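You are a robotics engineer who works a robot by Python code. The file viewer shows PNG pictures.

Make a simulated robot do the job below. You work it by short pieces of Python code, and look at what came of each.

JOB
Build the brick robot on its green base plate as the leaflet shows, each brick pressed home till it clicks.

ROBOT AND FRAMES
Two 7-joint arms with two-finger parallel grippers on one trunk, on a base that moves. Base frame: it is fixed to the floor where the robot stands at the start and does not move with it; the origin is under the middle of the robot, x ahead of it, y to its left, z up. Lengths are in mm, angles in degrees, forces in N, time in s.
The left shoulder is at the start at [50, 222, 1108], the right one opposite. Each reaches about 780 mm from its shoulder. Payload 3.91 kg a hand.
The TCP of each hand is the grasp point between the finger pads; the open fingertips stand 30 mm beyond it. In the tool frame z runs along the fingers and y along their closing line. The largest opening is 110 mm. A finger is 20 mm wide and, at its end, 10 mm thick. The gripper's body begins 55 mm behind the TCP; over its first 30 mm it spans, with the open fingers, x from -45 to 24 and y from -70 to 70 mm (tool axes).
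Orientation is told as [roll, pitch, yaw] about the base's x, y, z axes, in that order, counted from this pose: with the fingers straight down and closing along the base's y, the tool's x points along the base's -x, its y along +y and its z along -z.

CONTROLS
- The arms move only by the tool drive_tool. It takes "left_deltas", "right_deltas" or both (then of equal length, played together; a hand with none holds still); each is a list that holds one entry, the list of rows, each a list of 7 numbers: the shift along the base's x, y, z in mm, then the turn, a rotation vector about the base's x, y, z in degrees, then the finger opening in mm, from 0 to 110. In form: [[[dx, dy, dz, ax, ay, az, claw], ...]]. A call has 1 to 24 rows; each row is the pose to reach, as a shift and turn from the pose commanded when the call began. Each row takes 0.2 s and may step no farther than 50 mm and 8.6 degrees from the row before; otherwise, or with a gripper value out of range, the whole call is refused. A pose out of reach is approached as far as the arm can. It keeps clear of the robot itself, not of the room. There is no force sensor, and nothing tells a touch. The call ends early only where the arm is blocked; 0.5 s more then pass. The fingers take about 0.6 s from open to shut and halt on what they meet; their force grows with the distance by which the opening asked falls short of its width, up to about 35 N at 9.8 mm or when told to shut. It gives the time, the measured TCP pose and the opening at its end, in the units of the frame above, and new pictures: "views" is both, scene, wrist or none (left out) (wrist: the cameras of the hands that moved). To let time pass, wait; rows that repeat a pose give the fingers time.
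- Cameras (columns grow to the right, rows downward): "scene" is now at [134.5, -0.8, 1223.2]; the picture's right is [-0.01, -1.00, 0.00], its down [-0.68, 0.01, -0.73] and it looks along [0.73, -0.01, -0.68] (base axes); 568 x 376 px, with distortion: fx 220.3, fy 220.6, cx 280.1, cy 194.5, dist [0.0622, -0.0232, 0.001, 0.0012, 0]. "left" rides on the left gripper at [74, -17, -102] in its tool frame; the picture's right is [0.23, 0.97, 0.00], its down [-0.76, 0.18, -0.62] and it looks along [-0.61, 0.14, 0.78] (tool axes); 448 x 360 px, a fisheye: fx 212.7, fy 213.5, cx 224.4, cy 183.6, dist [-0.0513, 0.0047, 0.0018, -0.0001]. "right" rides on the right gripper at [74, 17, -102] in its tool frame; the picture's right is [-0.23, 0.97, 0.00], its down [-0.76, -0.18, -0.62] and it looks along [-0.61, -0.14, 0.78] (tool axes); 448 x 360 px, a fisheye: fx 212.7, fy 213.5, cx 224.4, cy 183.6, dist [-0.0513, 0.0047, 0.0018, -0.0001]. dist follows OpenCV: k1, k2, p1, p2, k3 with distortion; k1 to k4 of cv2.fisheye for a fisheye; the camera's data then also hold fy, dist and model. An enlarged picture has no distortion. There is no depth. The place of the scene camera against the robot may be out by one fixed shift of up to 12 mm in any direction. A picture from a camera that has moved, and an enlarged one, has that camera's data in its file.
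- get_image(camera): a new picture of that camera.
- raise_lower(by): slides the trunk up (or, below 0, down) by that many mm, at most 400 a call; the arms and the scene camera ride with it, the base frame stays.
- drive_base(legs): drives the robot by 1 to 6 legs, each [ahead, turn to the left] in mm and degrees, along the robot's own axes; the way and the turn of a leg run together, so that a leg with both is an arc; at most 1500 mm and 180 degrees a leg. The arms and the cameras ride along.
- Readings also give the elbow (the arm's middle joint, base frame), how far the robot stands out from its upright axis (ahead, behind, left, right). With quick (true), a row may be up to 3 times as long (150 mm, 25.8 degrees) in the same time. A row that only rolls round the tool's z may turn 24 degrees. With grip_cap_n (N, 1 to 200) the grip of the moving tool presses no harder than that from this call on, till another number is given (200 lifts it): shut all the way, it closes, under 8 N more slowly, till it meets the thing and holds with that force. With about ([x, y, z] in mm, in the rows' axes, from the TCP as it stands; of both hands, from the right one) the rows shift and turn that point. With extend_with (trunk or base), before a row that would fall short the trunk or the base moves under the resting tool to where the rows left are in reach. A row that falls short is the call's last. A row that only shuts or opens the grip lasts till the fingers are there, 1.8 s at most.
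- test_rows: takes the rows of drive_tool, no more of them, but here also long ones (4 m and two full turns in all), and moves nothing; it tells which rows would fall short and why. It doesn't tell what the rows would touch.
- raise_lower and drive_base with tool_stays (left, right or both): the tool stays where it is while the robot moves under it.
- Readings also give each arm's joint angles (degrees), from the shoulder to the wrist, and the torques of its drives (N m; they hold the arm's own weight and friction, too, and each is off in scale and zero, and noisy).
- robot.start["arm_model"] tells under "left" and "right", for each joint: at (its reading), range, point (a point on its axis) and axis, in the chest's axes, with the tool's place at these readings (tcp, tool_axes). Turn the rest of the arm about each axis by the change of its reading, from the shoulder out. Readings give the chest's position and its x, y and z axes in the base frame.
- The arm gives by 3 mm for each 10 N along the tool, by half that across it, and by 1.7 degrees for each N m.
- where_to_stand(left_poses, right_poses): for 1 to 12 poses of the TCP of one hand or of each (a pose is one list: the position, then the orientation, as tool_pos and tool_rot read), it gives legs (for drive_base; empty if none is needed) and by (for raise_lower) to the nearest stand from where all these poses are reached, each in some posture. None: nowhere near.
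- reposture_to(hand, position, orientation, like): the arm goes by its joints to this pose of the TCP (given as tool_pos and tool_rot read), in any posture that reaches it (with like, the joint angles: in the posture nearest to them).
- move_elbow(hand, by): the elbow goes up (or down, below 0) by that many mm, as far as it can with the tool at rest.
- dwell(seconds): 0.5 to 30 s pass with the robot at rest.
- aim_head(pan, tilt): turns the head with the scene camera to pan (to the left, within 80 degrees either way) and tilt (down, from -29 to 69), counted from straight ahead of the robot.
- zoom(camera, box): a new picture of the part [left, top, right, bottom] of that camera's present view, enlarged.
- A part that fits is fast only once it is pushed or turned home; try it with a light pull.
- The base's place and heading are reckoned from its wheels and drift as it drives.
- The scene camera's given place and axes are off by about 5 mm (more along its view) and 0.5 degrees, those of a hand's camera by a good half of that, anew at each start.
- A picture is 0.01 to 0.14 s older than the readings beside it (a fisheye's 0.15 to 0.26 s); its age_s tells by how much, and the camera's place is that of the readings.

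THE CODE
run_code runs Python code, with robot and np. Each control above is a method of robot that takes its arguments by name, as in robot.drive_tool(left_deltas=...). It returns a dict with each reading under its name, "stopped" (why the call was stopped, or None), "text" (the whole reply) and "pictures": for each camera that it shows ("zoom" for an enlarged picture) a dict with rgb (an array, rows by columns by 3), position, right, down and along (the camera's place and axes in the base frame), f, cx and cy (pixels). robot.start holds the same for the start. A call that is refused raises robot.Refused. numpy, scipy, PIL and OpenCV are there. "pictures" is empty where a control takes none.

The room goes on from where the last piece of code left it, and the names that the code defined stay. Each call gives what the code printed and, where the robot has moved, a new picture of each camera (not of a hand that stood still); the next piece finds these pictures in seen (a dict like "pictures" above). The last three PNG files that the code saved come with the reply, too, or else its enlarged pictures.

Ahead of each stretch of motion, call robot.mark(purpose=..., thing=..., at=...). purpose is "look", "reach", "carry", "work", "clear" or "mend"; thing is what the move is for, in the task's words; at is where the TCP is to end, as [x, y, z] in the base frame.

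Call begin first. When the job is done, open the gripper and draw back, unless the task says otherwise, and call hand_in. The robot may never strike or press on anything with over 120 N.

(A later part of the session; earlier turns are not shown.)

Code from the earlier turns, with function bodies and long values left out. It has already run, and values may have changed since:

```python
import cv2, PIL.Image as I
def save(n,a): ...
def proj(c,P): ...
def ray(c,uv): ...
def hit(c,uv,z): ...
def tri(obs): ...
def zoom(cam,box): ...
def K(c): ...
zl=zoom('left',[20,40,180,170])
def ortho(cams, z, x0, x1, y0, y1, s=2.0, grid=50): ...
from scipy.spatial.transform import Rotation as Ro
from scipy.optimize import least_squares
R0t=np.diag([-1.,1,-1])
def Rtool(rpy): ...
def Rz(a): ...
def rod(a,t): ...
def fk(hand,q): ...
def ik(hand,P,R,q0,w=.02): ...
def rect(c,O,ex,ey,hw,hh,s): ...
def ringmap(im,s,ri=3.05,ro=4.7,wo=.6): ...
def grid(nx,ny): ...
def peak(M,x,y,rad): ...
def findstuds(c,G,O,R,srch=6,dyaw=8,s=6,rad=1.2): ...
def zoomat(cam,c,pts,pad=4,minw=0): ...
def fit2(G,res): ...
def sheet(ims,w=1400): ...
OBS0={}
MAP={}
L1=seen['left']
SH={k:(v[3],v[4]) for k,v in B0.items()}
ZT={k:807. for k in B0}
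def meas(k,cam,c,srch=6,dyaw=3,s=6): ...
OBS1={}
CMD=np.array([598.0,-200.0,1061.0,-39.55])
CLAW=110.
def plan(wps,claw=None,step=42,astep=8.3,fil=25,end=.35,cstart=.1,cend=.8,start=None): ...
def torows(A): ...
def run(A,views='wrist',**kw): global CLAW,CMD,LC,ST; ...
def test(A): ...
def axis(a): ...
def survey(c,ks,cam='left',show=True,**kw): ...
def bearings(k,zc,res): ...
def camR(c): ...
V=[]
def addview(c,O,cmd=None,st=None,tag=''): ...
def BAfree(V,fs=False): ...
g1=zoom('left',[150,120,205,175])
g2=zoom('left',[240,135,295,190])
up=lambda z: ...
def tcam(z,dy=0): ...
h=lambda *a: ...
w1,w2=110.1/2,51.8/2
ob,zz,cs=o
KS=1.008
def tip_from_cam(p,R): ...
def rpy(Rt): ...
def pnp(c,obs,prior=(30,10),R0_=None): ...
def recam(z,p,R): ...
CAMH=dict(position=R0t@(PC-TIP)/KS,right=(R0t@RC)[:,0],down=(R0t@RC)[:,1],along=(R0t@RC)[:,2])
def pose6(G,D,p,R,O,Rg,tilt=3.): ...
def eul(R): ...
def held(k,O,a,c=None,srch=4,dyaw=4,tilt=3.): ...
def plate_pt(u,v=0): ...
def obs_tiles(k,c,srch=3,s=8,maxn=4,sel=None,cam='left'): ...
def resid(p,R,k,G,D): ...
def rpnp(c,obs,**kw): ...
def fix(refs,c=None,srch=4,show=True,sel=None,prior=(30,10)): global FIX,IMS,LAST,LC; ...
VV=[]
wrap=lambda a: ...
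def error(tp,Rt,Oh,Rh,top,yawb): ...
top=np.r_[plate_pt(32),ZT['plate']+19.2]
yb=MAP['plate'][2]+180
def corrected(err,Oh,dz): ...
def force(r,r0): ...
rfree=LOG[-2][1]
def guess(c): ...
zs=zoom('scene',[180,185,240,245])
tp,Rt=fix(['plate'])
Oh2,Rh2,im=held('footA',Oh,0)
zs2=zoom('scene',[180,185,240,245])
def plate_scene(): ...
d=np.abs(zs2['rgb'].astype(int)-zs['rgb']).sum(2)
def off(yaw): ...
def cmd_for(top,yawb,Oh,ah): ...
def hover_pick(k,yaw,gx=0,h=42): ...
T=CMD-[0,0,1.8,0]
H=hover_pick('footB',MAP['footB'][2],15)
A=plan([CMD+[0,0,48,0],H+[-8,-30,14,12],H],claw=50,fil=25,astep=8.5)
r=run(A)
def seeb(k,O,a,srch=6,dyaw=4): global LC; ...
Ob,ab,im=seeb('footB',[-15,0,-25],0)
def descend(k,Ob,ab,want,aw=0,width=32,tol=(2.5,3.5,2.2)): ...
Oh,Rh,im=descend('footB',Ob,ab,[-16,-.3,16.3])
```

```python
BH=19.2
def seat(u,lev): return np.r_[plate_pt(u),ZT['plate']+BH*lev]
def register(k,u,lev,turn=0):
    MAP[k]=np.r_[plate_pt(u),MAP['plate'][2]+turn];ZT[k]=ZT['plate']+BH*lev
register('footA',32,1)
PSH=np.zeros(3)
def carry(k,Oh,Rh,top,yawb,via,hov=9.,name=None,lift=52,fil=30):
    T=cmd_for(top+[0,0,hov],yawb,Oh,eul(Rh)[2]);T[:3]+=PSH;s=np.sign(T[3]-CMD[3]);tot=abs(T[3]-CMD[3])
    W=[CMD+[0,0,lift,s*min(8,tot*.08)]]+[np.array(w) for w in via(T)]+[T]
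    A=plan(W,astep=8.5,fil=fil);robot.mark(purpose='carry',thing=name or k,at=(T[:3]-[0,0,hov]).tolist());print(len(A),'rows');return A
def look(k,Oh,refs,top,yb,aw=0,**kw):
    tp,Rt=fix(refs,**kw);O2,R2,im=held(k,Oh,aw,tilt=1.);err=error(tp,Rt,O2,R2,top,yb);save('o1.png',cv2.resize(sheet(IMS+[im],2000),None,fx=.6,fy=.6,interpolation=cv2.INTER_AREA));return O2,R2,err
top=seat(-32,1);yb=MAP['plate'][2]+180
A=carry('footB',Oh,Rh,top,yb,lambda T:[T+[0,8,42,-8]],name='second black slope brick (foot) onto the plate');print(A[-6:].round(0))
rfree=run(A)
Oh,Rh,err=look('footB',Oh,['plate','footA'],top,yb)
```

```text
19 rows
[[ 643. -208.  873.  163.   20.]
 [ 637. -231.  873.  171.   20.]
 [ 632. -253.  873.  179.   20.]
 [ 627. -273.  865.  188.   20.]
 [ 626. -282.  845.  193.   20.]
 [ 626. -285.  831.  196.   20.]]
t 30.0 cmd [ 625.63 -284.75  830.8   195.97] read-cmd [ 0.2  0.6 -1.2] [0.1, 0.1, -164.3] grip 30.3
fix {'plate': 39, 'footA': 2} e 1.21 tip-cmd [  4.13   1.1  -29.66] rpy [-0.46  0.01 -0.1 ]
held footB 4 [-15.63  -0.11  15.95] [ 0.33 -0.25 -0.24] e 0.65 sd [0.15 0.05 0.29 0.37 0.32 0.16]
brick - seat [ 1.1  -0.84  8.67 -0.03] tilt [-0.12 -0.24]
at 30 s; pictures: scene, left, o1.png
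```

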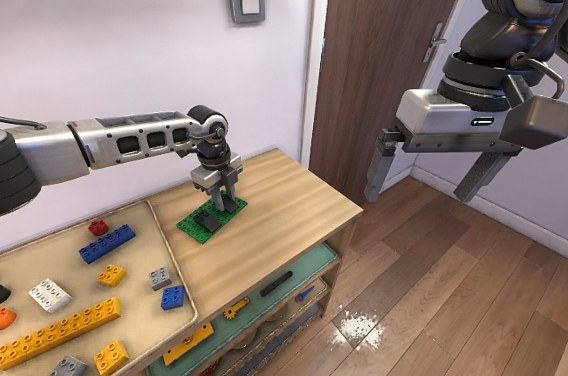

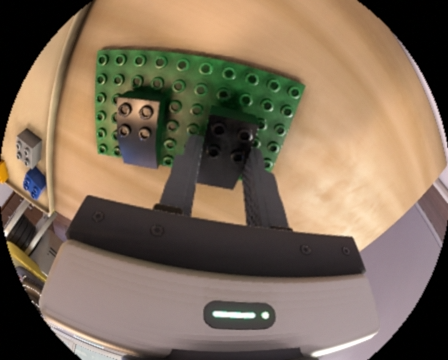

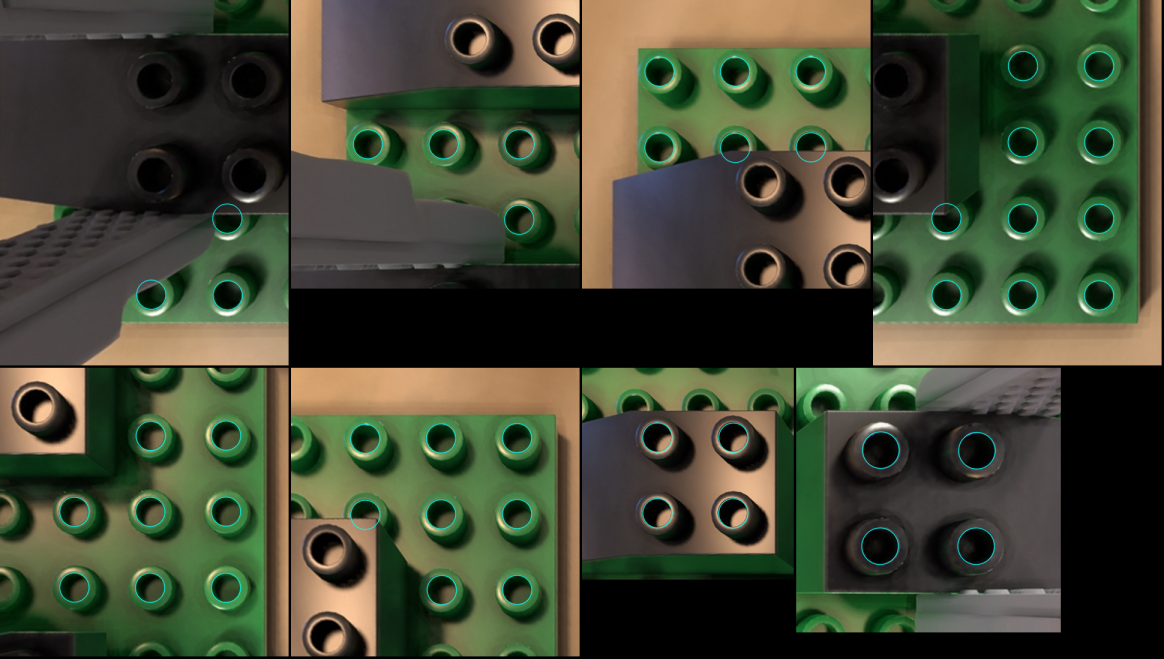

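```python
def engage(err,Oh,dz=1.2):
    T=corrected(err,Oh,dz);h=CMD[2]-T[2]
    return run([np.r_[T+[0,0,max(h*.7,h-2.5),0],CLAW],np.r_[T+[0,0,h*.35,0],CLAW],np.r_[T,CLAW]])
r=engage(err,Oh);print(force(r,rfree))
Oh,Rh,err=look('footB',Oh,['plate','footA'],top,yb)
```

```text
t 30.7 cmd [ 624.52 -283.91  823.27  195.99] read-cmd [-1.9  0.2  3.8] [0.2, 0.2, -164.3] grip 30.3
[-1.   5.3  9.8]
fix {'plate': 38, 'footA': 4} e 1.02 tip-cmd [  4.31   1.12 -27.24] rpy [-0.26  0.1  -0.05]
held footB 4 [-15.58  -0.08  15.87] [ 0.39 -0.21 -0.19] e 0.66 sd [0.14 0.05 0.29 0.37 0.33 0.16]
brick - seat [0.09 0.04 3.49 0.1 ] tilt [ 0.13 -0.1 ]
at 31 s; pictures: scene, left, o1.png
```

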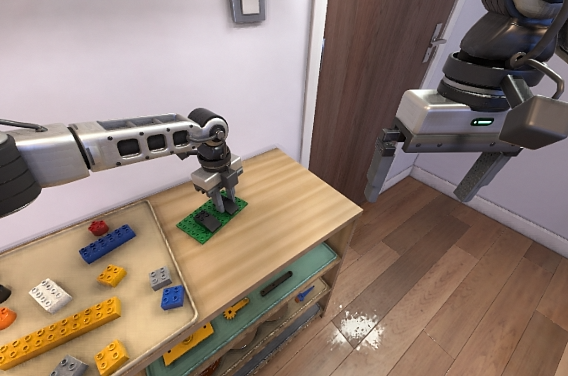

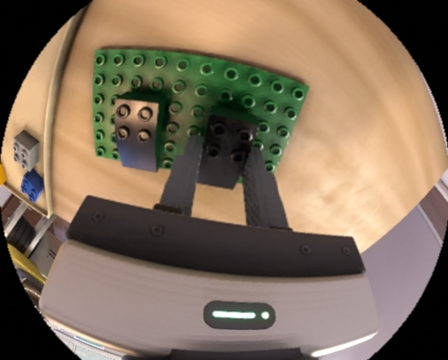

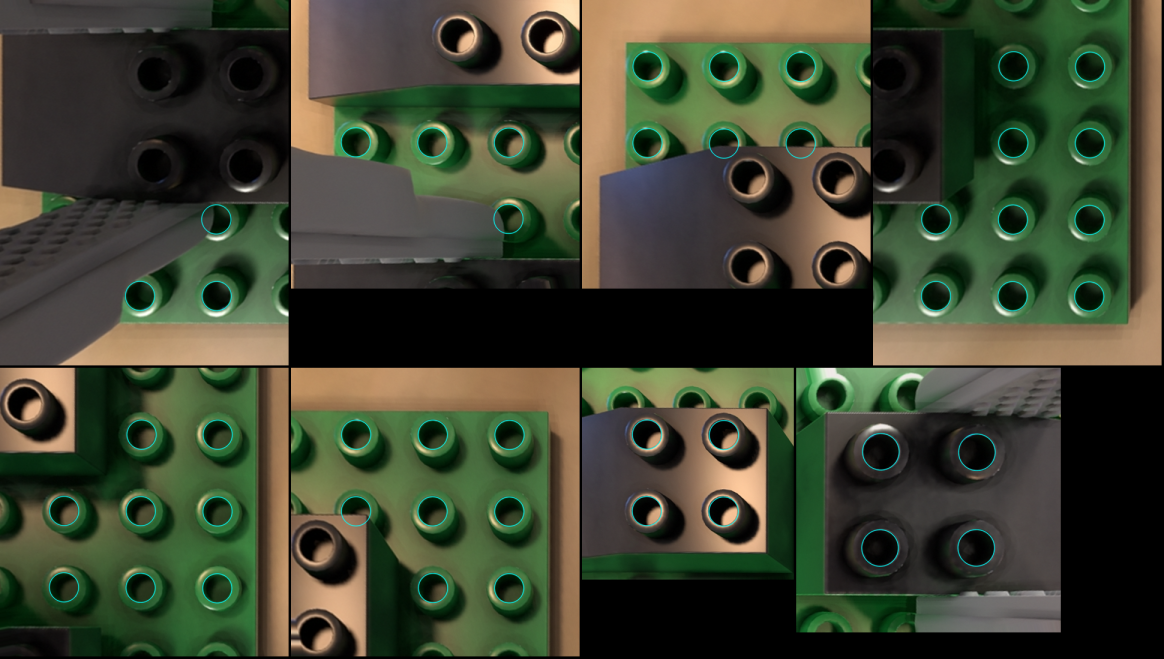

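```python
def press(depth,name,dz=1.2,pull=2.0):
    global NEUT
    NEUT=CMD-[0,0,dz,0];robot.mark(purpose='work',thing='press home and lightly pull '+name,at=NEUT[:3].tolist())
    ds=list(np.linspace(0,depth,int(np.ceil(depth/4.5))+1)[1:])+[depth]
    r=run([np.r_[NEUT-[0,0,d,0],CLAW] for d in ds],views='none');print('force',force(r,rfree))
    r=run([np.r_[NEUT-[0,0,d,0],CLAW] for d in (depth*.35,-pull)]);print('force',force(r,rfree));return r
r=press(13,'the second foot')
Oh,Rh,err=look('footB',Oh,['plate','footA'],top,yb)
```

```text
t 31.6 cmd [ 624.52 -283.91  809.07  195.99] read-cmd [-1.4 -0.7 13.1] [0.1, 0.3, -164.3] grip 30.3
force [-3.5 11.5 32. ]
t 32.5 cmd [ 624.52 -283.91  824.07  195.99] read-cmd [-0.9 -0.9 -0.6] [0.1, 0.0, -164.3] grip 30.3
force [ 0.   2.3 -0.4]
fix {'plate': 38, 'footA': 4} e 0.74 tip-cmd [  4.32   1.1  -31.77] rpy [-0.16  0.22 -0.06]
held footB 4 [-15.59  -0.09  16.05] [ 0.3  -0.17 -0.2 ] e 0.59 sd [0.13 0.05 0.27 0.35 0.32 0.14]
brick - seat [ 0.07  0.06 -0.03  0.08] tilt [0.14 0.04]
at 32 s; pictures: scene, o1.png
```

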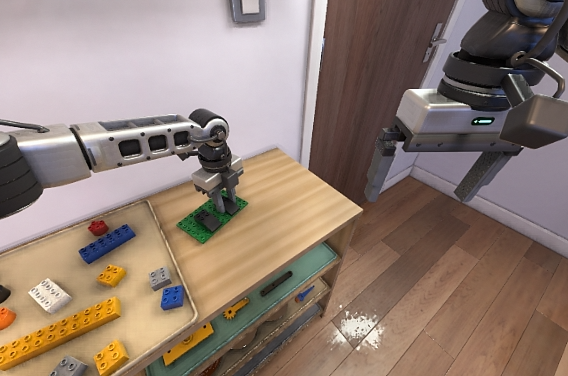

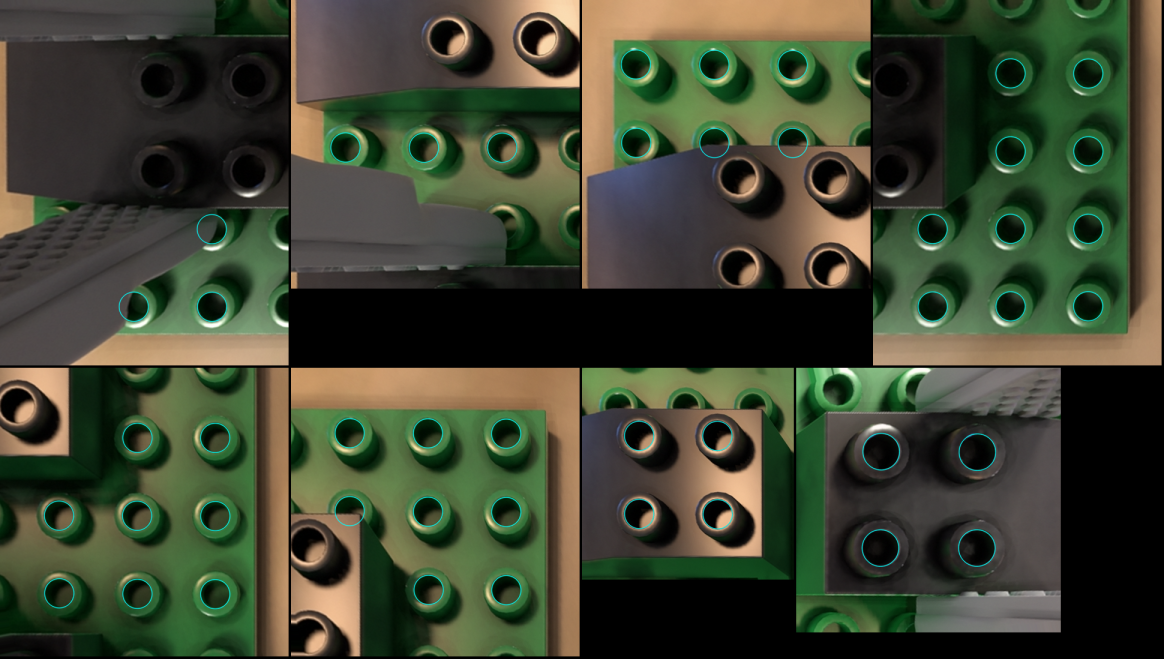

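```python
register('footB',-32,1)
zA=zoom('left',[0,110,70,220])
cur=guess(LC)
cA=recam(zA,cur['position']+[-1.2,0,1.8],camR(cur))
zL0=OBS0['grey1','left'][0];zL1=OBS1['grey1','left'][0]
c=cs[0];cL0=recam(zl,V[0]['p']+c[:3],Ro.from_rotvec(np.radians(c[3:])).as_matrix()@V[0]['R'])
c=cs[1];cL1=recam(L1,V[1]['p']+c[:3],Ro.from_rotvec(np.radians(c[3:])).as_matrix()@V[1]['R'])
save('o1.png',sheet([ortho([c_],791,470,600,-140,-60,5,10) for c_ in (cL0,cL1,cA)],1400))
for nm,z,dy,pts in (('g1',g1,w2,[(235,393),(133,396),(300,215)]),('g2',g2,-w2,[(1160-676,470),(1256-676,514),(1090-676,260)])):
    cc=tcam(z,dy)
    for p_ in pts:
        d=ray(cc,h(*p_))[0]
        print(nm,[(cc['position']+d*(xx-cc['position'][0])/d[0]).round(1) for xx in (8,)])
```

```text
g1 [array([  8. , -10.2,   3.7])]
g1 [array([  8. , -14.9,   1.6])]
g1 [array([  8. , -10.9,  24.3])]
g2 [array([8. , 9.4, 4. ])]
g2 [array([ 8. , 14.4,  1.5])]
g2 [array([ 8. , 10. , 26.4])]
at 32 s; pictures: o1.png
```

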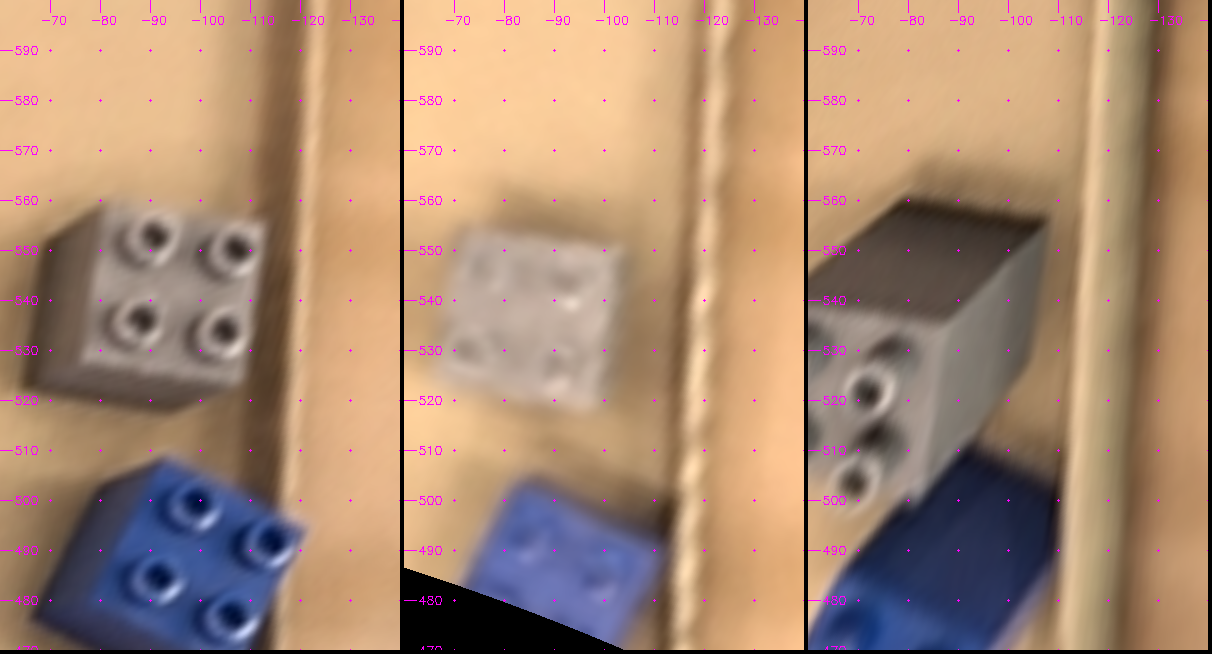

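```python
def release(name,w=45):
    global PSH
    tp=FIX[0];d=off(CMD[3])-(tp-CMD[:3]);PSH=np.r_[d[:2],0];print('PSH',PSH.round(1))
    robot.mark(purpose='clear',thing=name,at=(NEUT[:3]+[0,0,30]).tolist())
    T=NEUT+[0,0,.2,0];return np.array([np.r_[T,CLAW],np.r_[T,w]])
def leave(name,w,nxt,H,via,claw,up=36,fil=22,cstart=.25):
    global CLAW
    R_=release(name,w);run(R_,views='none')
    robot.mark(purpose='reach',thing=nxt,at=(H[:3]-[0,0,25]).tolist())
    A=plan([CMD+[0,0,up,0]]+via+[H],claw=claw,fil=fil,astep=8.5,cstart=cstart);print(len(A),'rows');return run(A)
H=hover_pick('grey1',MAP['grey1'][2]+180,0,h=27)
leave('second foot',45,'first grey 2x2 brick',H,[H+[6,-14,22,2]],38,up=46)
Ob,ab,im=seeb('grey1',[0,0,-10],0)
zc=dict(zoom('left',[150,90,320,220]),**CAMH)
save('o1.png',sheet([im,ortho([zc],Ob[2]-13.2,-40,40,-50,50,7,10)]))
```

```text
PSH [-1.3  0.4  0. ]
t 33.1 cmd [ 624.52 -283.91  822.27  195.99] read-cmd [-1.9 -1.3  0.1] [0.0, 0.2, -163.7] grip 45.3
8 rows
t 35.2 cmd [534.02 -87.05 846.45 171.39] read-cmd [-1.   1.3 -1. ] [-0.1, 0.0, 171.5] grip 38.4
held grey1 4 [ -0.35   0.16 -10.64] [ 0.31 -0.24 -0.24] e 0.35 sd [0.15 0.04 0.29 0.3  0.28 0.11]
at 35 s; pictures: scene, left, o1.png
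```

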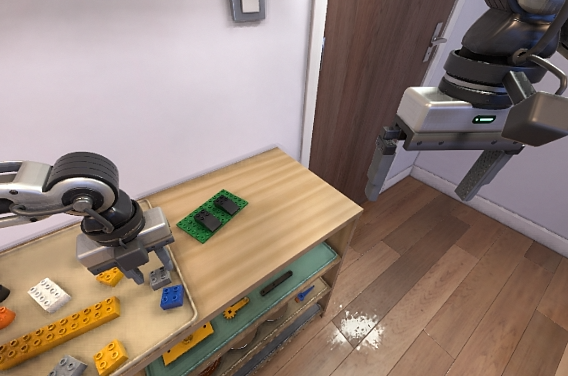

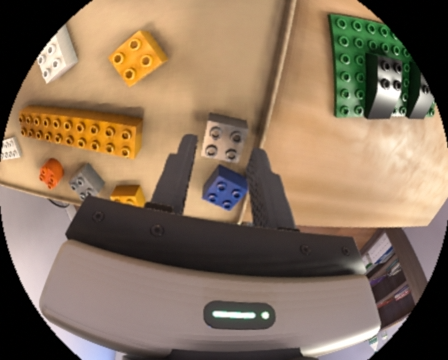

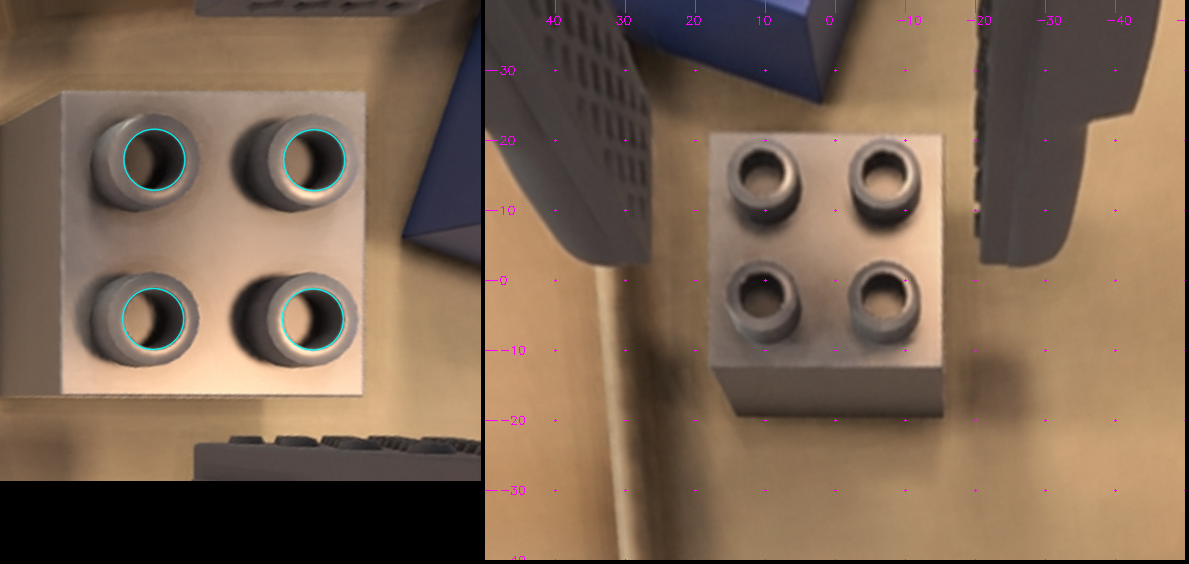

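```python
Oh,Rh,im=descend('grey1',Ob,ab,[0,.2,14.3])
top=seat(-32,2);yb=MAP['plate'][2]+180
A=carry('grey1',Oh,Rh,top,yb,lambda T:[T+[-6,14,22,-3]],name='first grey 2x2 brick onto a foot',lift=56);print(A.round(0))
rfree=run(A)
Oh,Rh,err=look('grey1',Oh,['plate','footA'],top,yb)
```

```text
t 36.1 cmd [534.38 -87.06 821.31 170.85] read-cmd [-0.1  0.9 -1.1] [0.0, -0.1, 170.9] grip 38.4
held grey1 4 [ 0.58  0.04 13.82] [ 0.19 -0.25  0.22] e 0.32 sd [0.14 0.04 0.22 0.23 0.23 0.11]
t 36.6 cmd [534.38 -87.06 821.31 170.85] read-cmd [-0.1  0.9 -1.1] [0.0, -0.1, 170.9] grip 30.6
held grey1 4 [ 0.66 -0.21 16.93] [ 0.34 -0.26  0.32] e 0.23 sd [0.14 0.03 0.21 0.24 0.23 0.11]
8 rows
[[ 534.  -87.  842.  172.   20.]
 [ 543. -103.  875.  174.   20.]
 [ 563. -139.  876.  179.   20.]
 [ 584. -176.  874.  182.   20.]
 [ 604. -212.  873.  186.   20.]
 [ 624. -248.  871.  190.   20.]
 [ 637. -272.  861.  194.   20.]
 [ 640. -280.  849.  195.   20.]]
t 38.6 cmd [ 640.06 -279.67  849.2   195.34] read-cmd [-0.8  2.4 -1.9] [0.0, -0.4, -164.6] grip 30.6
fix {'plate': 23, 'footA': 2} e 1.06 tip-cmd [  2.96   4.56 -28.13] rpy [-0.68 -0.4  -0.13]
held grey1 4 [ 1.070e+00 -1.000e-02  1.624e+01] [-0.11 -0.84  0.13] e 0.32 sd [0.14 0.03 0.21 0.25 0.25 0.11]
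brick - seat [-1.55  3.03  9.69 -0.31] tilt [-0.8  -1.25]
at 39 s; pictures: scene, left, o1.png
```

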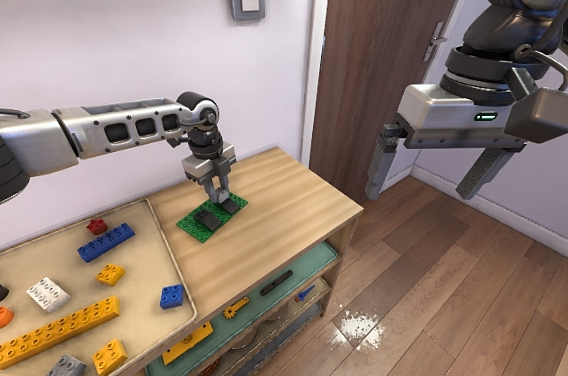

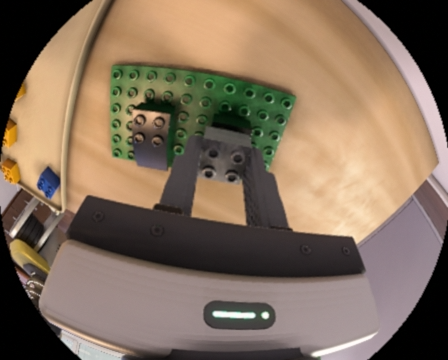

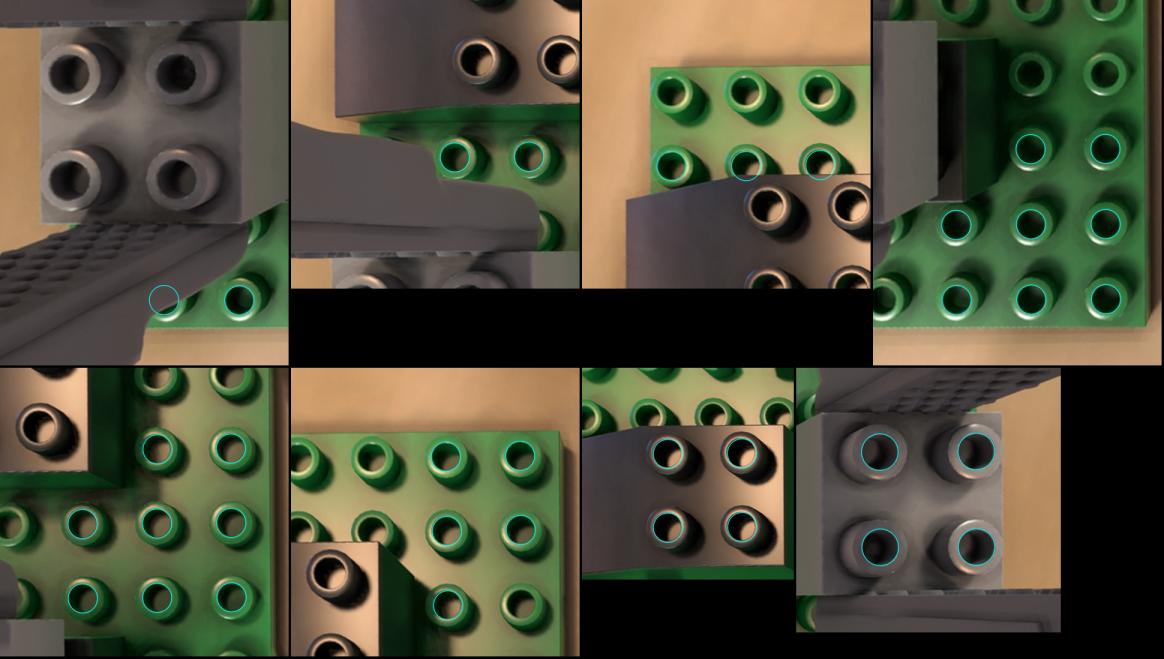

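```python
def fix(refs,srch=6,sel=None,prior=(30,10),first=None):
    global LC,FIX,IMS
    LC=robot.get_image(camera='left')['pictures']['left'];g=guess(LC)
    for it,sr in enumerate((srch,2)):
        obs={};IMS=[]
        for k in (refs if it or first is None else first):
            o=obs_tiles(k,g,srch=sr,sel=(sel or {}).get(k),s=8 if it else 5,maxn=4 if it else 6)
            if o: obs[k]=o[:2];IMS+=o[2]
        p,R,e,obs=rpnp(g,obs,prior=prior);g=recam(LC,p,R)
    tp,Rt=tip_from_cam(p,R);FIX=(tp,Rt,obs)
    print('fix',{k:len(v[0]) for k,v in obs.items()},'e',round(e,2),'tip-cmd',(tp-CMD[:3]).round(2),'rpy',wrap(rpy(Rt)-[0,0,CMD[3]]).round(2))
    VV.append((CMD.copy(),p,R,LC['position'].copy(),camR(LC)))
    return tp,Rt
def error(tp,Rt,Oh,Rh,top,yawb,hb=20):
    Rb=Rt@R0t@Rh;b=tp+Rt@R0t@Oh-hb*Rb[:,2]+[0,0,hb];e=eul(Rb);err=np.r_[b-top,wrap(e[2]-yawb)];print('brick - seat',err.round(2),'tilt',e[:2].round(2));return err
np.set_printoptions(suppress=True)
Oh,Rh,err=look('grey1',Oh,['plate','footA'],top,yb)
e2=err*[.7,.55,1,1];T=corrected(e2,Oh,5.8)
r=run([np.r_[(T+CMD)/2,CLAW],np.r_[T,CLAW]])
Oh,Rh,err=look('grey1',Oh,['plate','footA'],top,yb)
```

```text
fix {'plate': 34, 'footA': 4} e 0.74 tip-cmd [  2.98   4.65 -28.01] rpy [-0.5  -0.45 -0.15]
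held grey1 4 [ 1.02 -0.01 16.34] [-0.09 -0.76  0.17] e 0.36 sd [0.14 0.03 0.21 0.26 0.26 0.1 ]
brick - seat [-1.94  3.27  9.91 -0.29] tilt [-0.6  -1.21]
t 39.5 cmd [ 641.43 -281.48  845.02  195.63] read-cmd [-0.9  1.2 -0.2] [0.1, -0.3, -164.7] grip 30.6
fix {'plate': 34, 'footA': 4} e 0.94 tip-cmd [  4.55   3.07 -30.05] rpy [-0.31 -0.21 -0.08]
held grey1 4 [ 1.04 -0.   16.33] [-0.09 -0.74  0.15] e 0.36 sd [0.14 0.03 0.22 0.26 0.26 0.11]
brick - seat [ 1.   -0.15  3.68  0.04] tilt [-0.4  -0.95]
at 39 s; pictures: scene, o1.png
```

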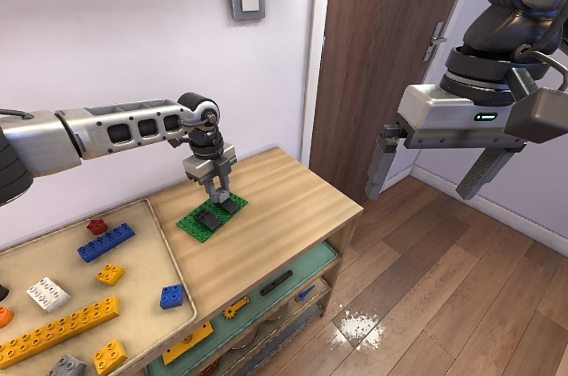

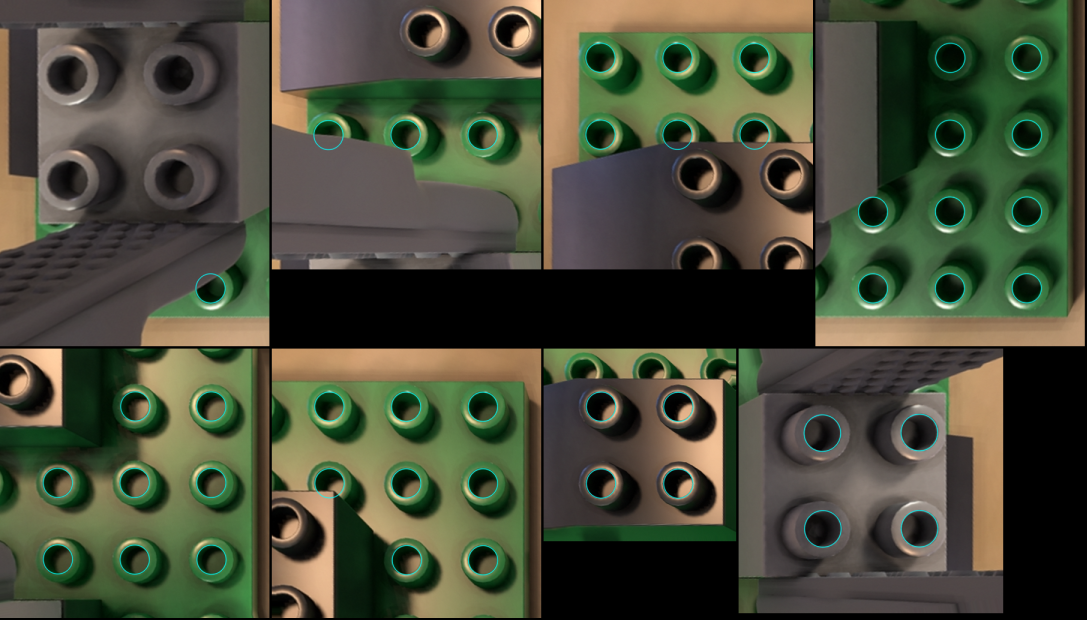

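```python
T=corrected(err,Oh,1.2);r=run([np.r_[T+[0,0,2.4,0],CLAW],np.r_[T,CLAW]]);print(force(r,rfree))
Oh,Rh,err=look('grey1',Oh,['plate','footA'],top,yb)
```

```text
t 40.2 cmd [ 640.42 -281.33  842.51  195.58] read-cmd [-0.   0.4  3.8] [0.1, -0.3, -164.7] grip 30.6
[1.  1.2 6.5]
fix {'plate': 36, 'footA': 4} e 0.71 tip-cmd [  4.84   2.6  -27.54] rpy [-0.22 -0.2  -0.  ]
held grey1 4 [ 1.06 -0.   16.31] [-0.06 -0.73  0.16] e 0.34 sd [0.15 0.04 0.22 0.25 0.25 0.11]
brick - seat [ 0.28 -0.5   3.65  0.09] tilt [-0.28 -0.93]
at 40 s; pictures: scene, o1.png
```

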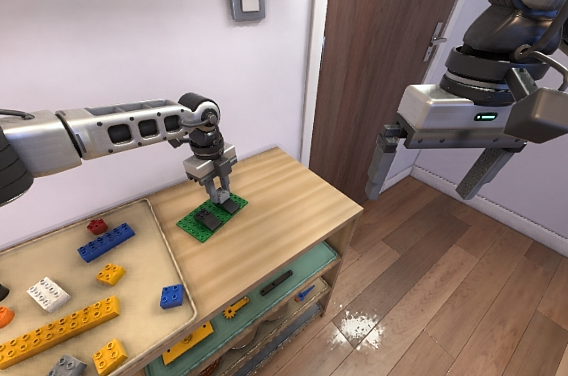

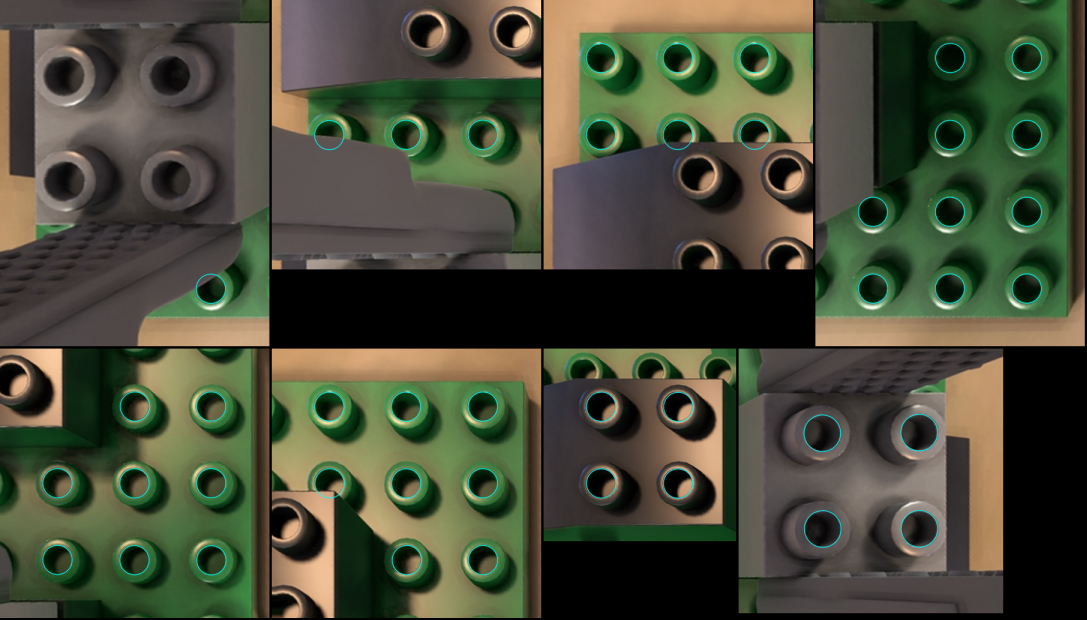

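```python
r=press(10.5,'the first grey brick')
Oh,Rh,err=look('grey1',Oh,['plate','footA'],top,yb)
```

```text
t 41.1 cmd [ 640.42 -281.33  830.81  195.58] read-cmd [ 0.1  0.4 15.4] [0.1, -0.4, -164.7] grip 30.6
force [-0.9 11.  31.8]
t 41.8 cmd [ 640.42 -281.33  843.31  195.58] read-cmd [-0.   0.3  3. ] [0.0, -0.3, -164.7] grip 30.6
force [0.9 0.8 3.3]
fix {'plate': 36, 'footA': 4} e 0.78 tip-cmd [  4.87   2.56 -28.38] rpy [-0.22 -0.4  -0.07]
held grey1 4 [ 1.09 -0.01 16.26] [-0.02 -0.79  0.15] e 0.36 sd [0.15 0.04 0.23 0.26 0.26 0.11]
brick - seat [ 0.25 -0.56  3.57  0.02] tilt [-0.25 -1.18]
at 42 s; pictures: scene, o1.png
```

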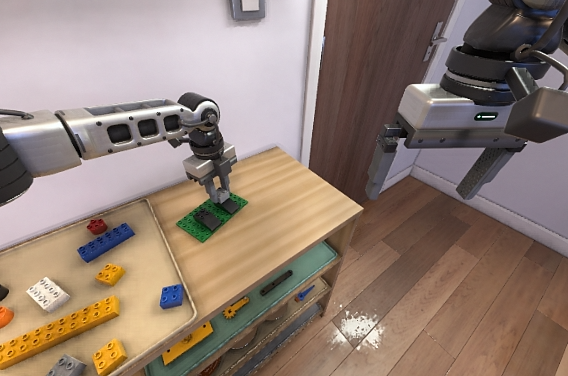

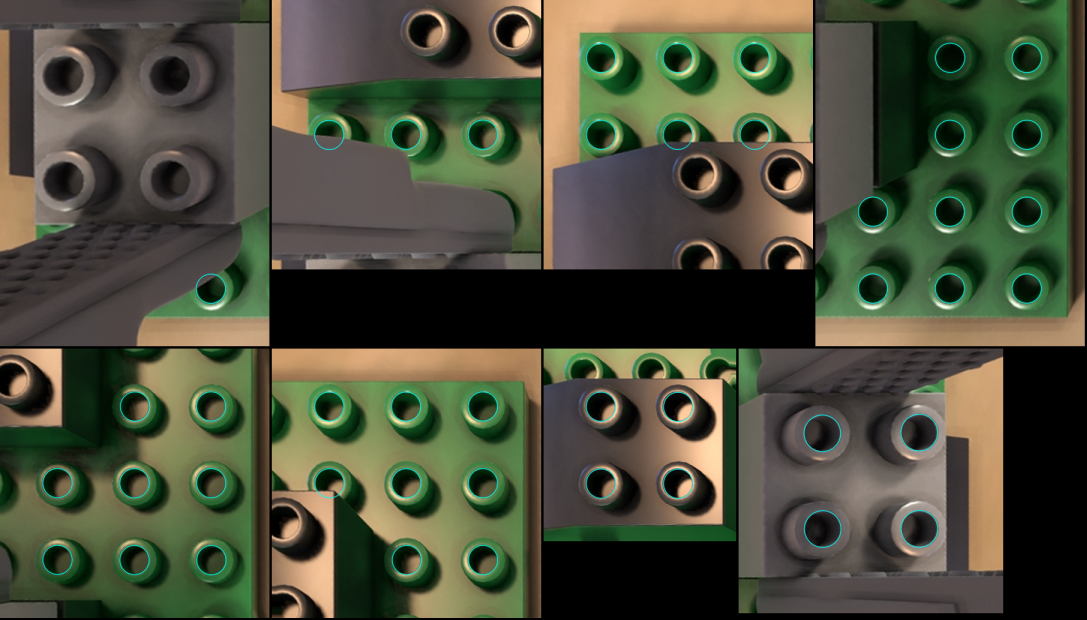

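```python
zs=zoom('scene',[208,180,244,216]);zl_=zoom('left',[195,110,260,185])
Rr=robot.get_image(camera='right')['pictures']['right'];P_=np.array([[643,-279,810.]])
zr_=zoomat('right',Rr,P_,minw=30)
save('o1.png',sheet([up(zs),up(zl_),up(zr_)],1600))
```

```text
at 42 s; pictures: o1.png
```

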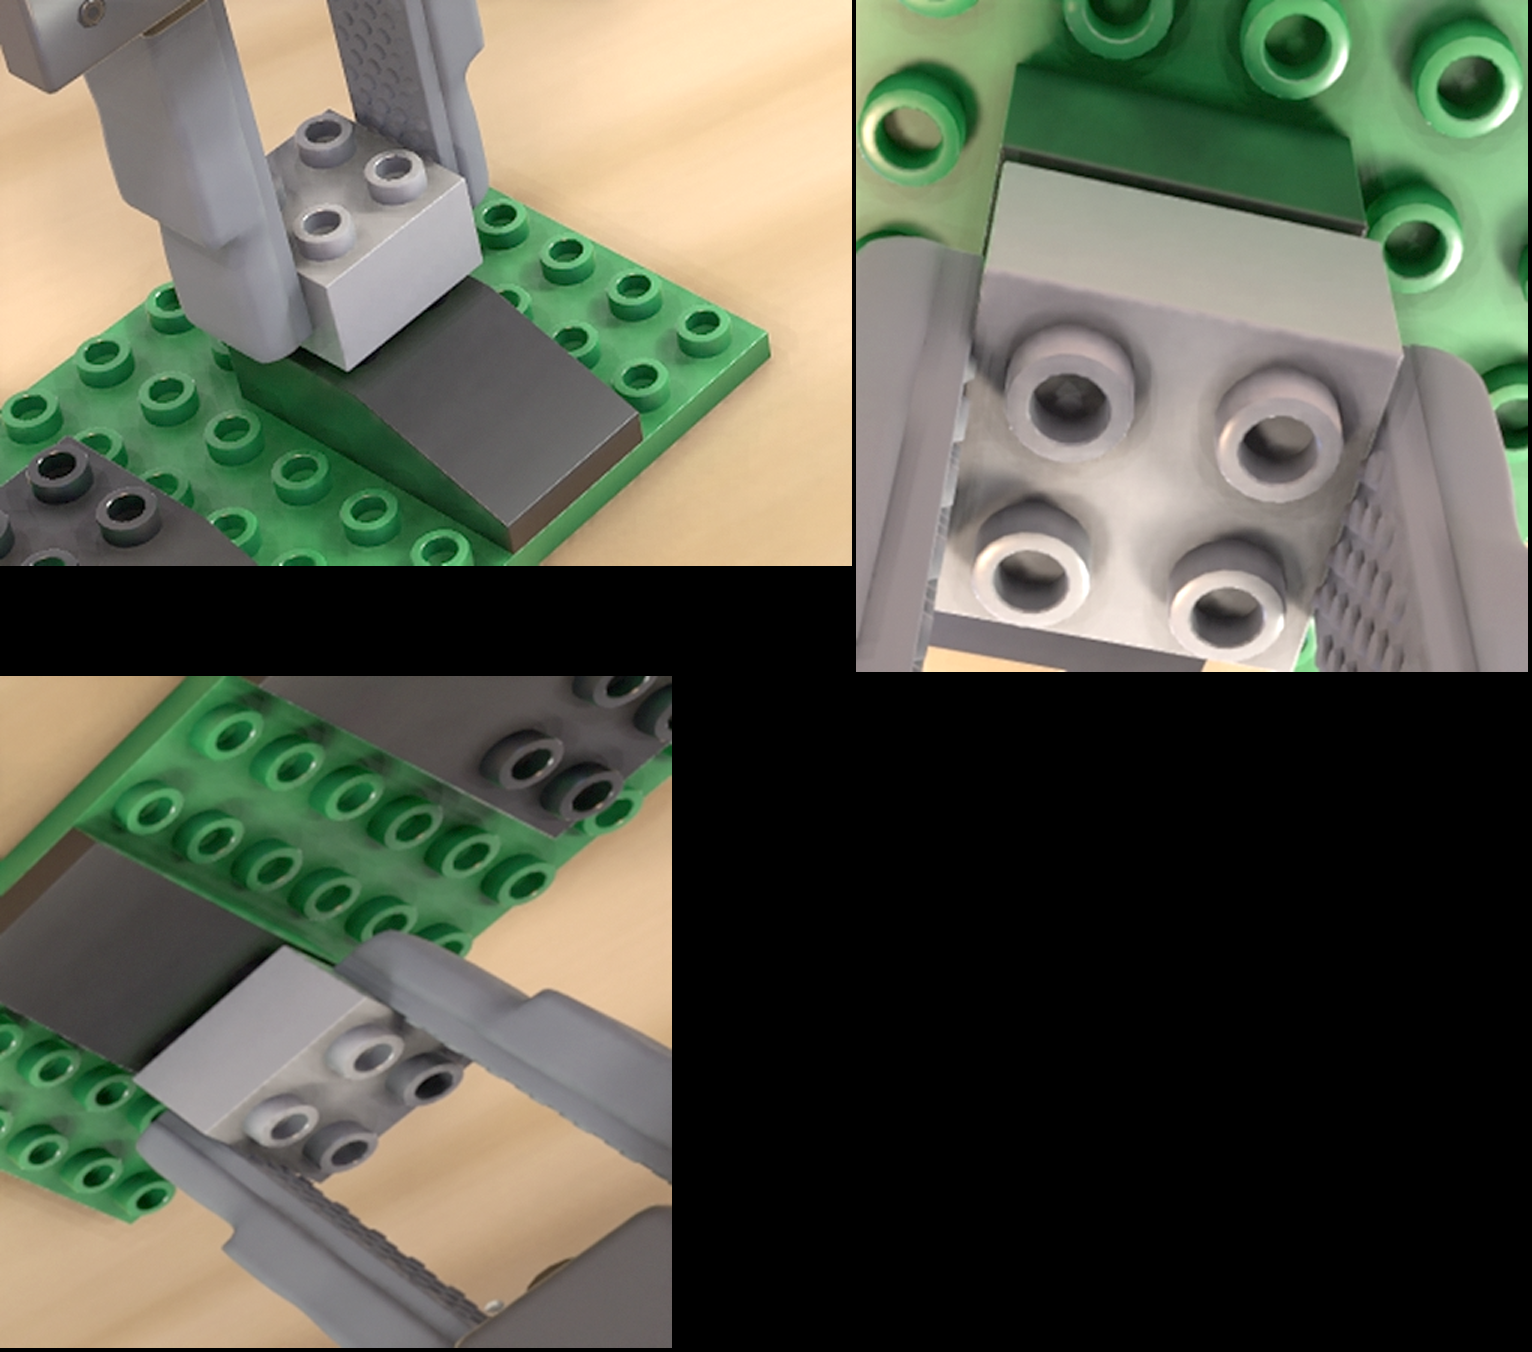

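```python
def boxedges(top,R,lx,ly,hb=19.2,sh=4.5):
    P=np.array([[sx*lx/2,sy*ly/2,z] for z in(-sh,-sh-hb) for sx,sy in((-1,-1),(1,-1),(1,1),(-1,1))])@R.T+top
    return [(P[a],P[b]) for a,b in((0,1),(1,2),(2,3),(3,0),(4,5),(5,6),(6,7),(7,4),(0,4),(1,5),(2,6),(3,7))]
def draw(z,sets,f=2.5):
    im=cv2.resize(np.clip((z['rgb']/255.)**.7*290,0,255).astype(np.uint8),None,fx=f,fy=f,interpolation=cv2.INTER_CUBIC)
    for E,col in sets:
        for a,b in E:
            u=((proj(z,np.array([a,b]))+.5)*f-.5)
            for t in np.linspace(0,1,25): q=u[0]*(1-t)+u[1]*t;cv2.circle(im,(int(q[0]*16),int(q[1]*16)),16,col,-1,cv2.LINE_AA,4)
    return im
_,p,R,_,_=VV[-1];tp,Rt,_=FIX
zz_=recam(zl_,p,R)
E1=boxedges(seat(-32,1),Rz(yb),31.8,31.8);E2=boxedges(tp+Rt@R0t@Oh,Rt@R0t@Rh,31.8,31.8)
save('o1.png',draw(zz_,[(E1,(255,0,0)),(E2,(0,0,255))]))
```

```text
at 42 s; pictures: o1.png
```

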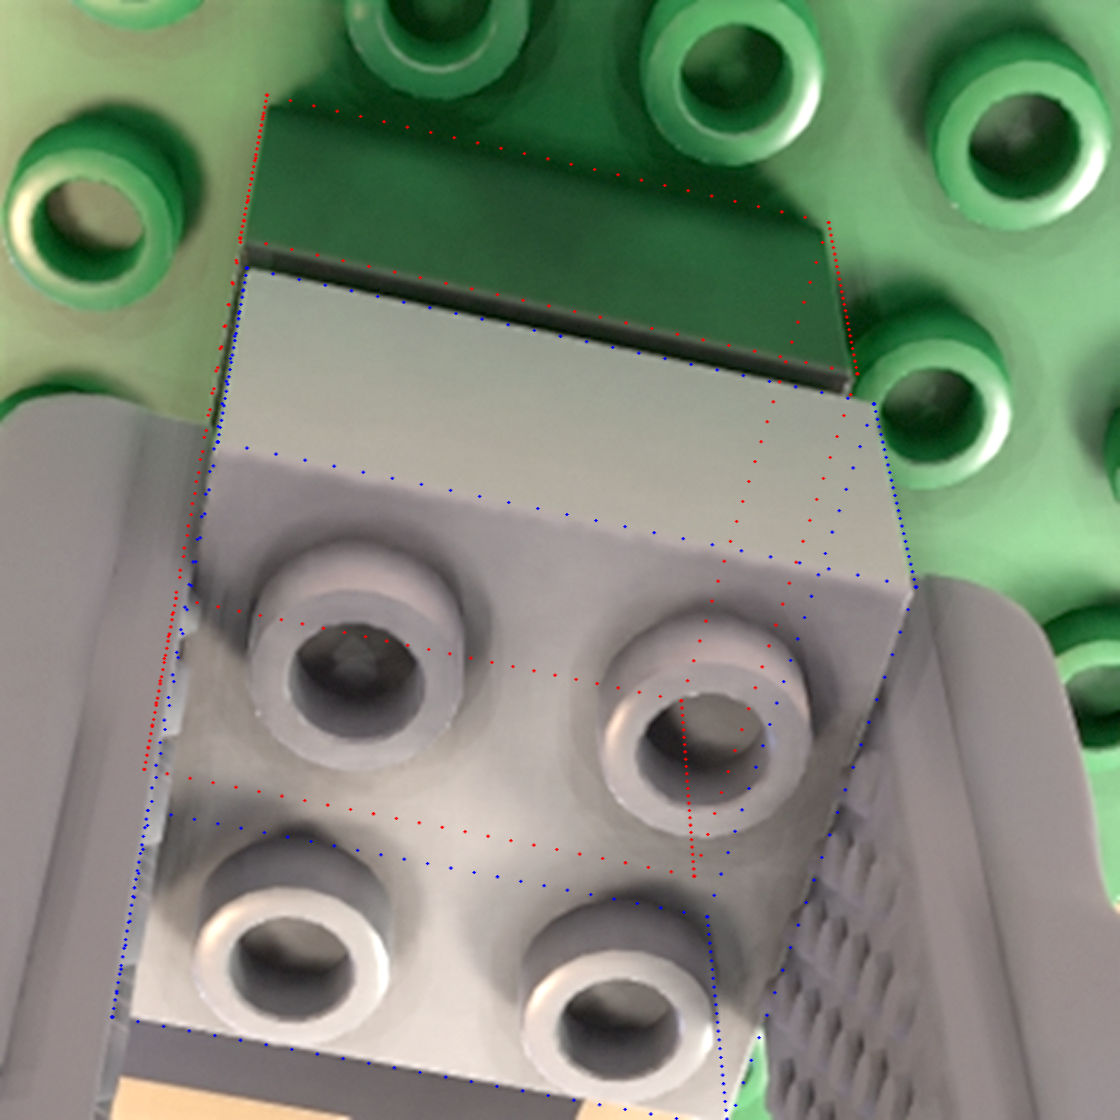

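```python
SIDE={}
def sidefix(cam,refs,sel=None):
    c=robot.get_image(camera=cam)['pictures'][cam]
    if cam in SIDE: g=recam(c,*SIDE[cam]);srs=(4,2)
    else: g=dict(c,position=c['position']+({'scene':[0,0,-8.5],'right':[5,3,0]}[cam]));srs=(7,2)
    for it,sr in enumerate(srs):
        obs={};ims=[]
        for k in refs:
            o=obs_tiles(k,g,srch=sr,s=5,maxn=5,cam=cam,sel=(sel or {}).get(k))
            if o: obs[k]=o[:2];ims+=o[2]
        for thr in (1.5,.6,.3,.2):
            p,R,e,x=pnp(g,obs,prior=(8,1));o2={}
            for k,(G,D) in obs.items():
                m=resid(p,R,k,G,D)<thr
                if m.any(): o2[k]=(G[m],D[m])
            obs=o2
        p,R,e,x=pnp(g,obs,prior=(8,1));g=recam(c,p,R)
    SIDE[cam]=(p,R);print(cam,{k:len(v[0]) for k,v in obs.items()},'e',round(e,2),(p-c['position']).round(1))
    return g
def obs_at(cam,g,k,O,Rb,srch=2,s=6):
    G=grid(*SH[k]);cor=np.concatenate([G+[sx*(6+srch),sy*(6+srch),0] for sx in(-1,1) for sy in(-1,1)])@Rb.T+O
    zc=zoomat(cam,g,cor,pad=2,minw=24);zc=dict(zc,**{n:g[n] for n in('position','right','down','along')})
    res,im=findstuds(zc,G,O,Rb,srch=srch,dyaw=1.5,s=s,rad=.8)
    if not res: return None,im
    d=np.array([r[1] for r in res])-zc['position']
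    return (G[[r[0] for r in res]],d/np.linalg.norm(d,axis=1,keepdims=True),zc['position']),im
def multi(k,O,Rb,cams,tilt=.5,Rp=None):
    OB=[];ims=[];Rp=Rb if Rp is None else Rp
    for cam,g in cams:
        o,im=obs_at(cam,g,k,O,Rb,s=10 if cam=='left' else 6);ims.append(im)
        if o: OB.append((cam,)+o)
    def rs(x):
        R=Ro.from_rotvec(np.radians(x[3:])).as_matrix()@Rp;out=[]
        for cam,G,D,p in OB:
            q=G@R.T+O+x[:3]-p;out.append((q-D*(q*D).sum(1,keepdims=True))/(.04 if cam=='left' else .08))
        return out
    f=lambda x:np.r_[np.concatenate(rs(x)).ravel(),x[3:5]/tilt]
    s=least_squares(f,np.zeros(6),loss='cauchy');x=s.x
    print('multi',[(o[0],np.linalg.norm(r_,axis=1).round(1).tolist()) for o,r_ in zip(OB,rs(x))])
    return O+x[:3],Ro.from_rotvec(np.radians(x[3:])).as_matrix()@Rp,ims
gs=sidefix('scene',['plate','footA']);gr=sidefix('right',['plate','footA']);gl=recam(LC,p,R)
O_=tp+Rt@R0t@Oh;Rb=Rt@R0t@Rh
for cams in ([('left',gl),('scene',gs)],[('left',gl),('right',gr)],[('left',gl),('scene',gs),('right',gr)]):
    O2,R2,ims=multi('grey1',O_,Rz(yb),cams,tilt=2);print((O2-top).round(2),wrap(eul(R2)-[0,0,yb]).round(2),'in hand',((Rt@R0t).T@(O2-tp)).round(2))
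save('o1.png',sheet(ims))
```

```text
scene {'plate': 31, 'footA': 4} e 0.37 [ 9.2 -1.7 -6.4]
right {'plate': 35, 'footA': 4} e 0.23 [ 6.5  2.9 -0.3]
multi [('left', [3.4, 0.7, 1.4, 0.5]), ('scene', [0.8, 0.4, 0.9])]
[ 1.05 -0.26  4.17] [ 0.13 -0.47  0.25] in hand [ 0.66 -0.17 16.86]
multi [('left', [2.3, 2.1, 1.2, 0.8]), ('right', [0.6, 0.9, 0.4, 0.5])]
[ 1.11 -0.26  4.27] [-0.06 -0.23  0.13] in hand [ 0.6  -0.15 16.97]
multi [('left', [3.2, 1.2, 1.3, 1.1]), ('scene', [0.6, 0.9, 1.1]), ('right', [1.1, 0.9, 0.3, 0.3])]
[ 1.08 -0.25  4.23] [-0.07 -0.19  0.24] in hand [ 0.62 -0.16 16.93]
at 42 s; pictures: o1.png
```

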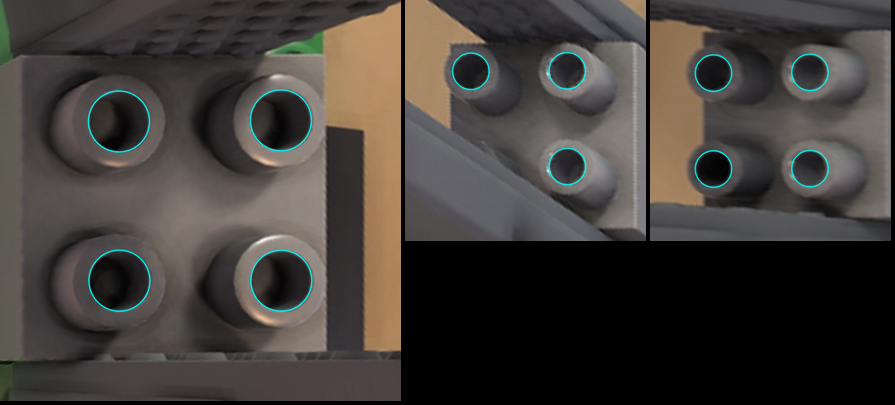

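```python
def look(k,Oh,Rh,refs,top,yb,aw=0,hb=20,cams=('scene','right'),**kw):
    tp,Rt=fix(refs,**kw);gl=recam(LC,*VV[-1][1:3]);H_=Rt@R0t
    C=[('left',gl)]
    for cam in cams:
        try: C.append((cam,sidefix(cam,refs)))
        except Exception as ex: print(cam,'failed',str(ex)[:50])
    O2,R2,ims=multi(k,tp+H_@Oh,H_@Rh,C,tilt=.4)
    Oh2=H_.T@(O2-tp);Rh2=H_.T@R2;print('in hand',Oh2.round(2),eul(Rh2).round(2))
    err=error(tp,Rt,Oh2,Rh2,top,yb,hb);save('o1.png',sheet(ims,1400));return Oh2,Rh2,err
H_=Rt@R0t;Oh=H_.T@(O2-tp);Rh=H_.T@R2
robot.mark(purpose='mend',thing='first grey brick, which rests on top of the studs',at=[639.3,-281,842])
T=CMD+[-1.1,.25,0,-.2];T[2]=842.
r=run([np.r_[CMD[:2],846.3,CMD[3],CLAW],np.r_[T[:2],846.3,T[3],CLAW],np.r_[T[:2],844.3,T[3],CLAW],np.r_[T,CLAW]]);print(force(r,rfree))
Oh,Rh,err=look('grey1',Oh,Rh,['plate','footA'],top,yb)
```

```text
t 42.8 cmd [ 639.32 -281.08  842.    195.38] read-cmd [-2.1 -0.5  3.2] [0.0, -0.2, -164.6] grip 30.6
[-1.2  5.   8.3]
fix {'plate': 35, 'footA': 4} e 0.82 tip-cmd [  3.84   2.22 -26.99] rpy [-0.33 -0.23  0.17]
scene {'plate': 30, 'footA': 4} e 0.34 [ 8.9 -1.3 -6.8]
right {'plate': 35, 'footA': 4} e 0.29 [ 7.4  2.2 -0.4]
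multi [('left', [3.9, 0.4, 2.0, 1.2]), ('scene', [1.3, 1.3, 1.4]), ('right', [1.3, 1.4, 0.1, 0.3])]
in hand [ 0.58 -0.19 16.98] [0.22 0.18 0.4 ]
brick - seat [-1.08 -0.32  4.36  0.3 ] tilt [-0.11 -0.04]
at 43 s; pictures: scene, o1.png
```

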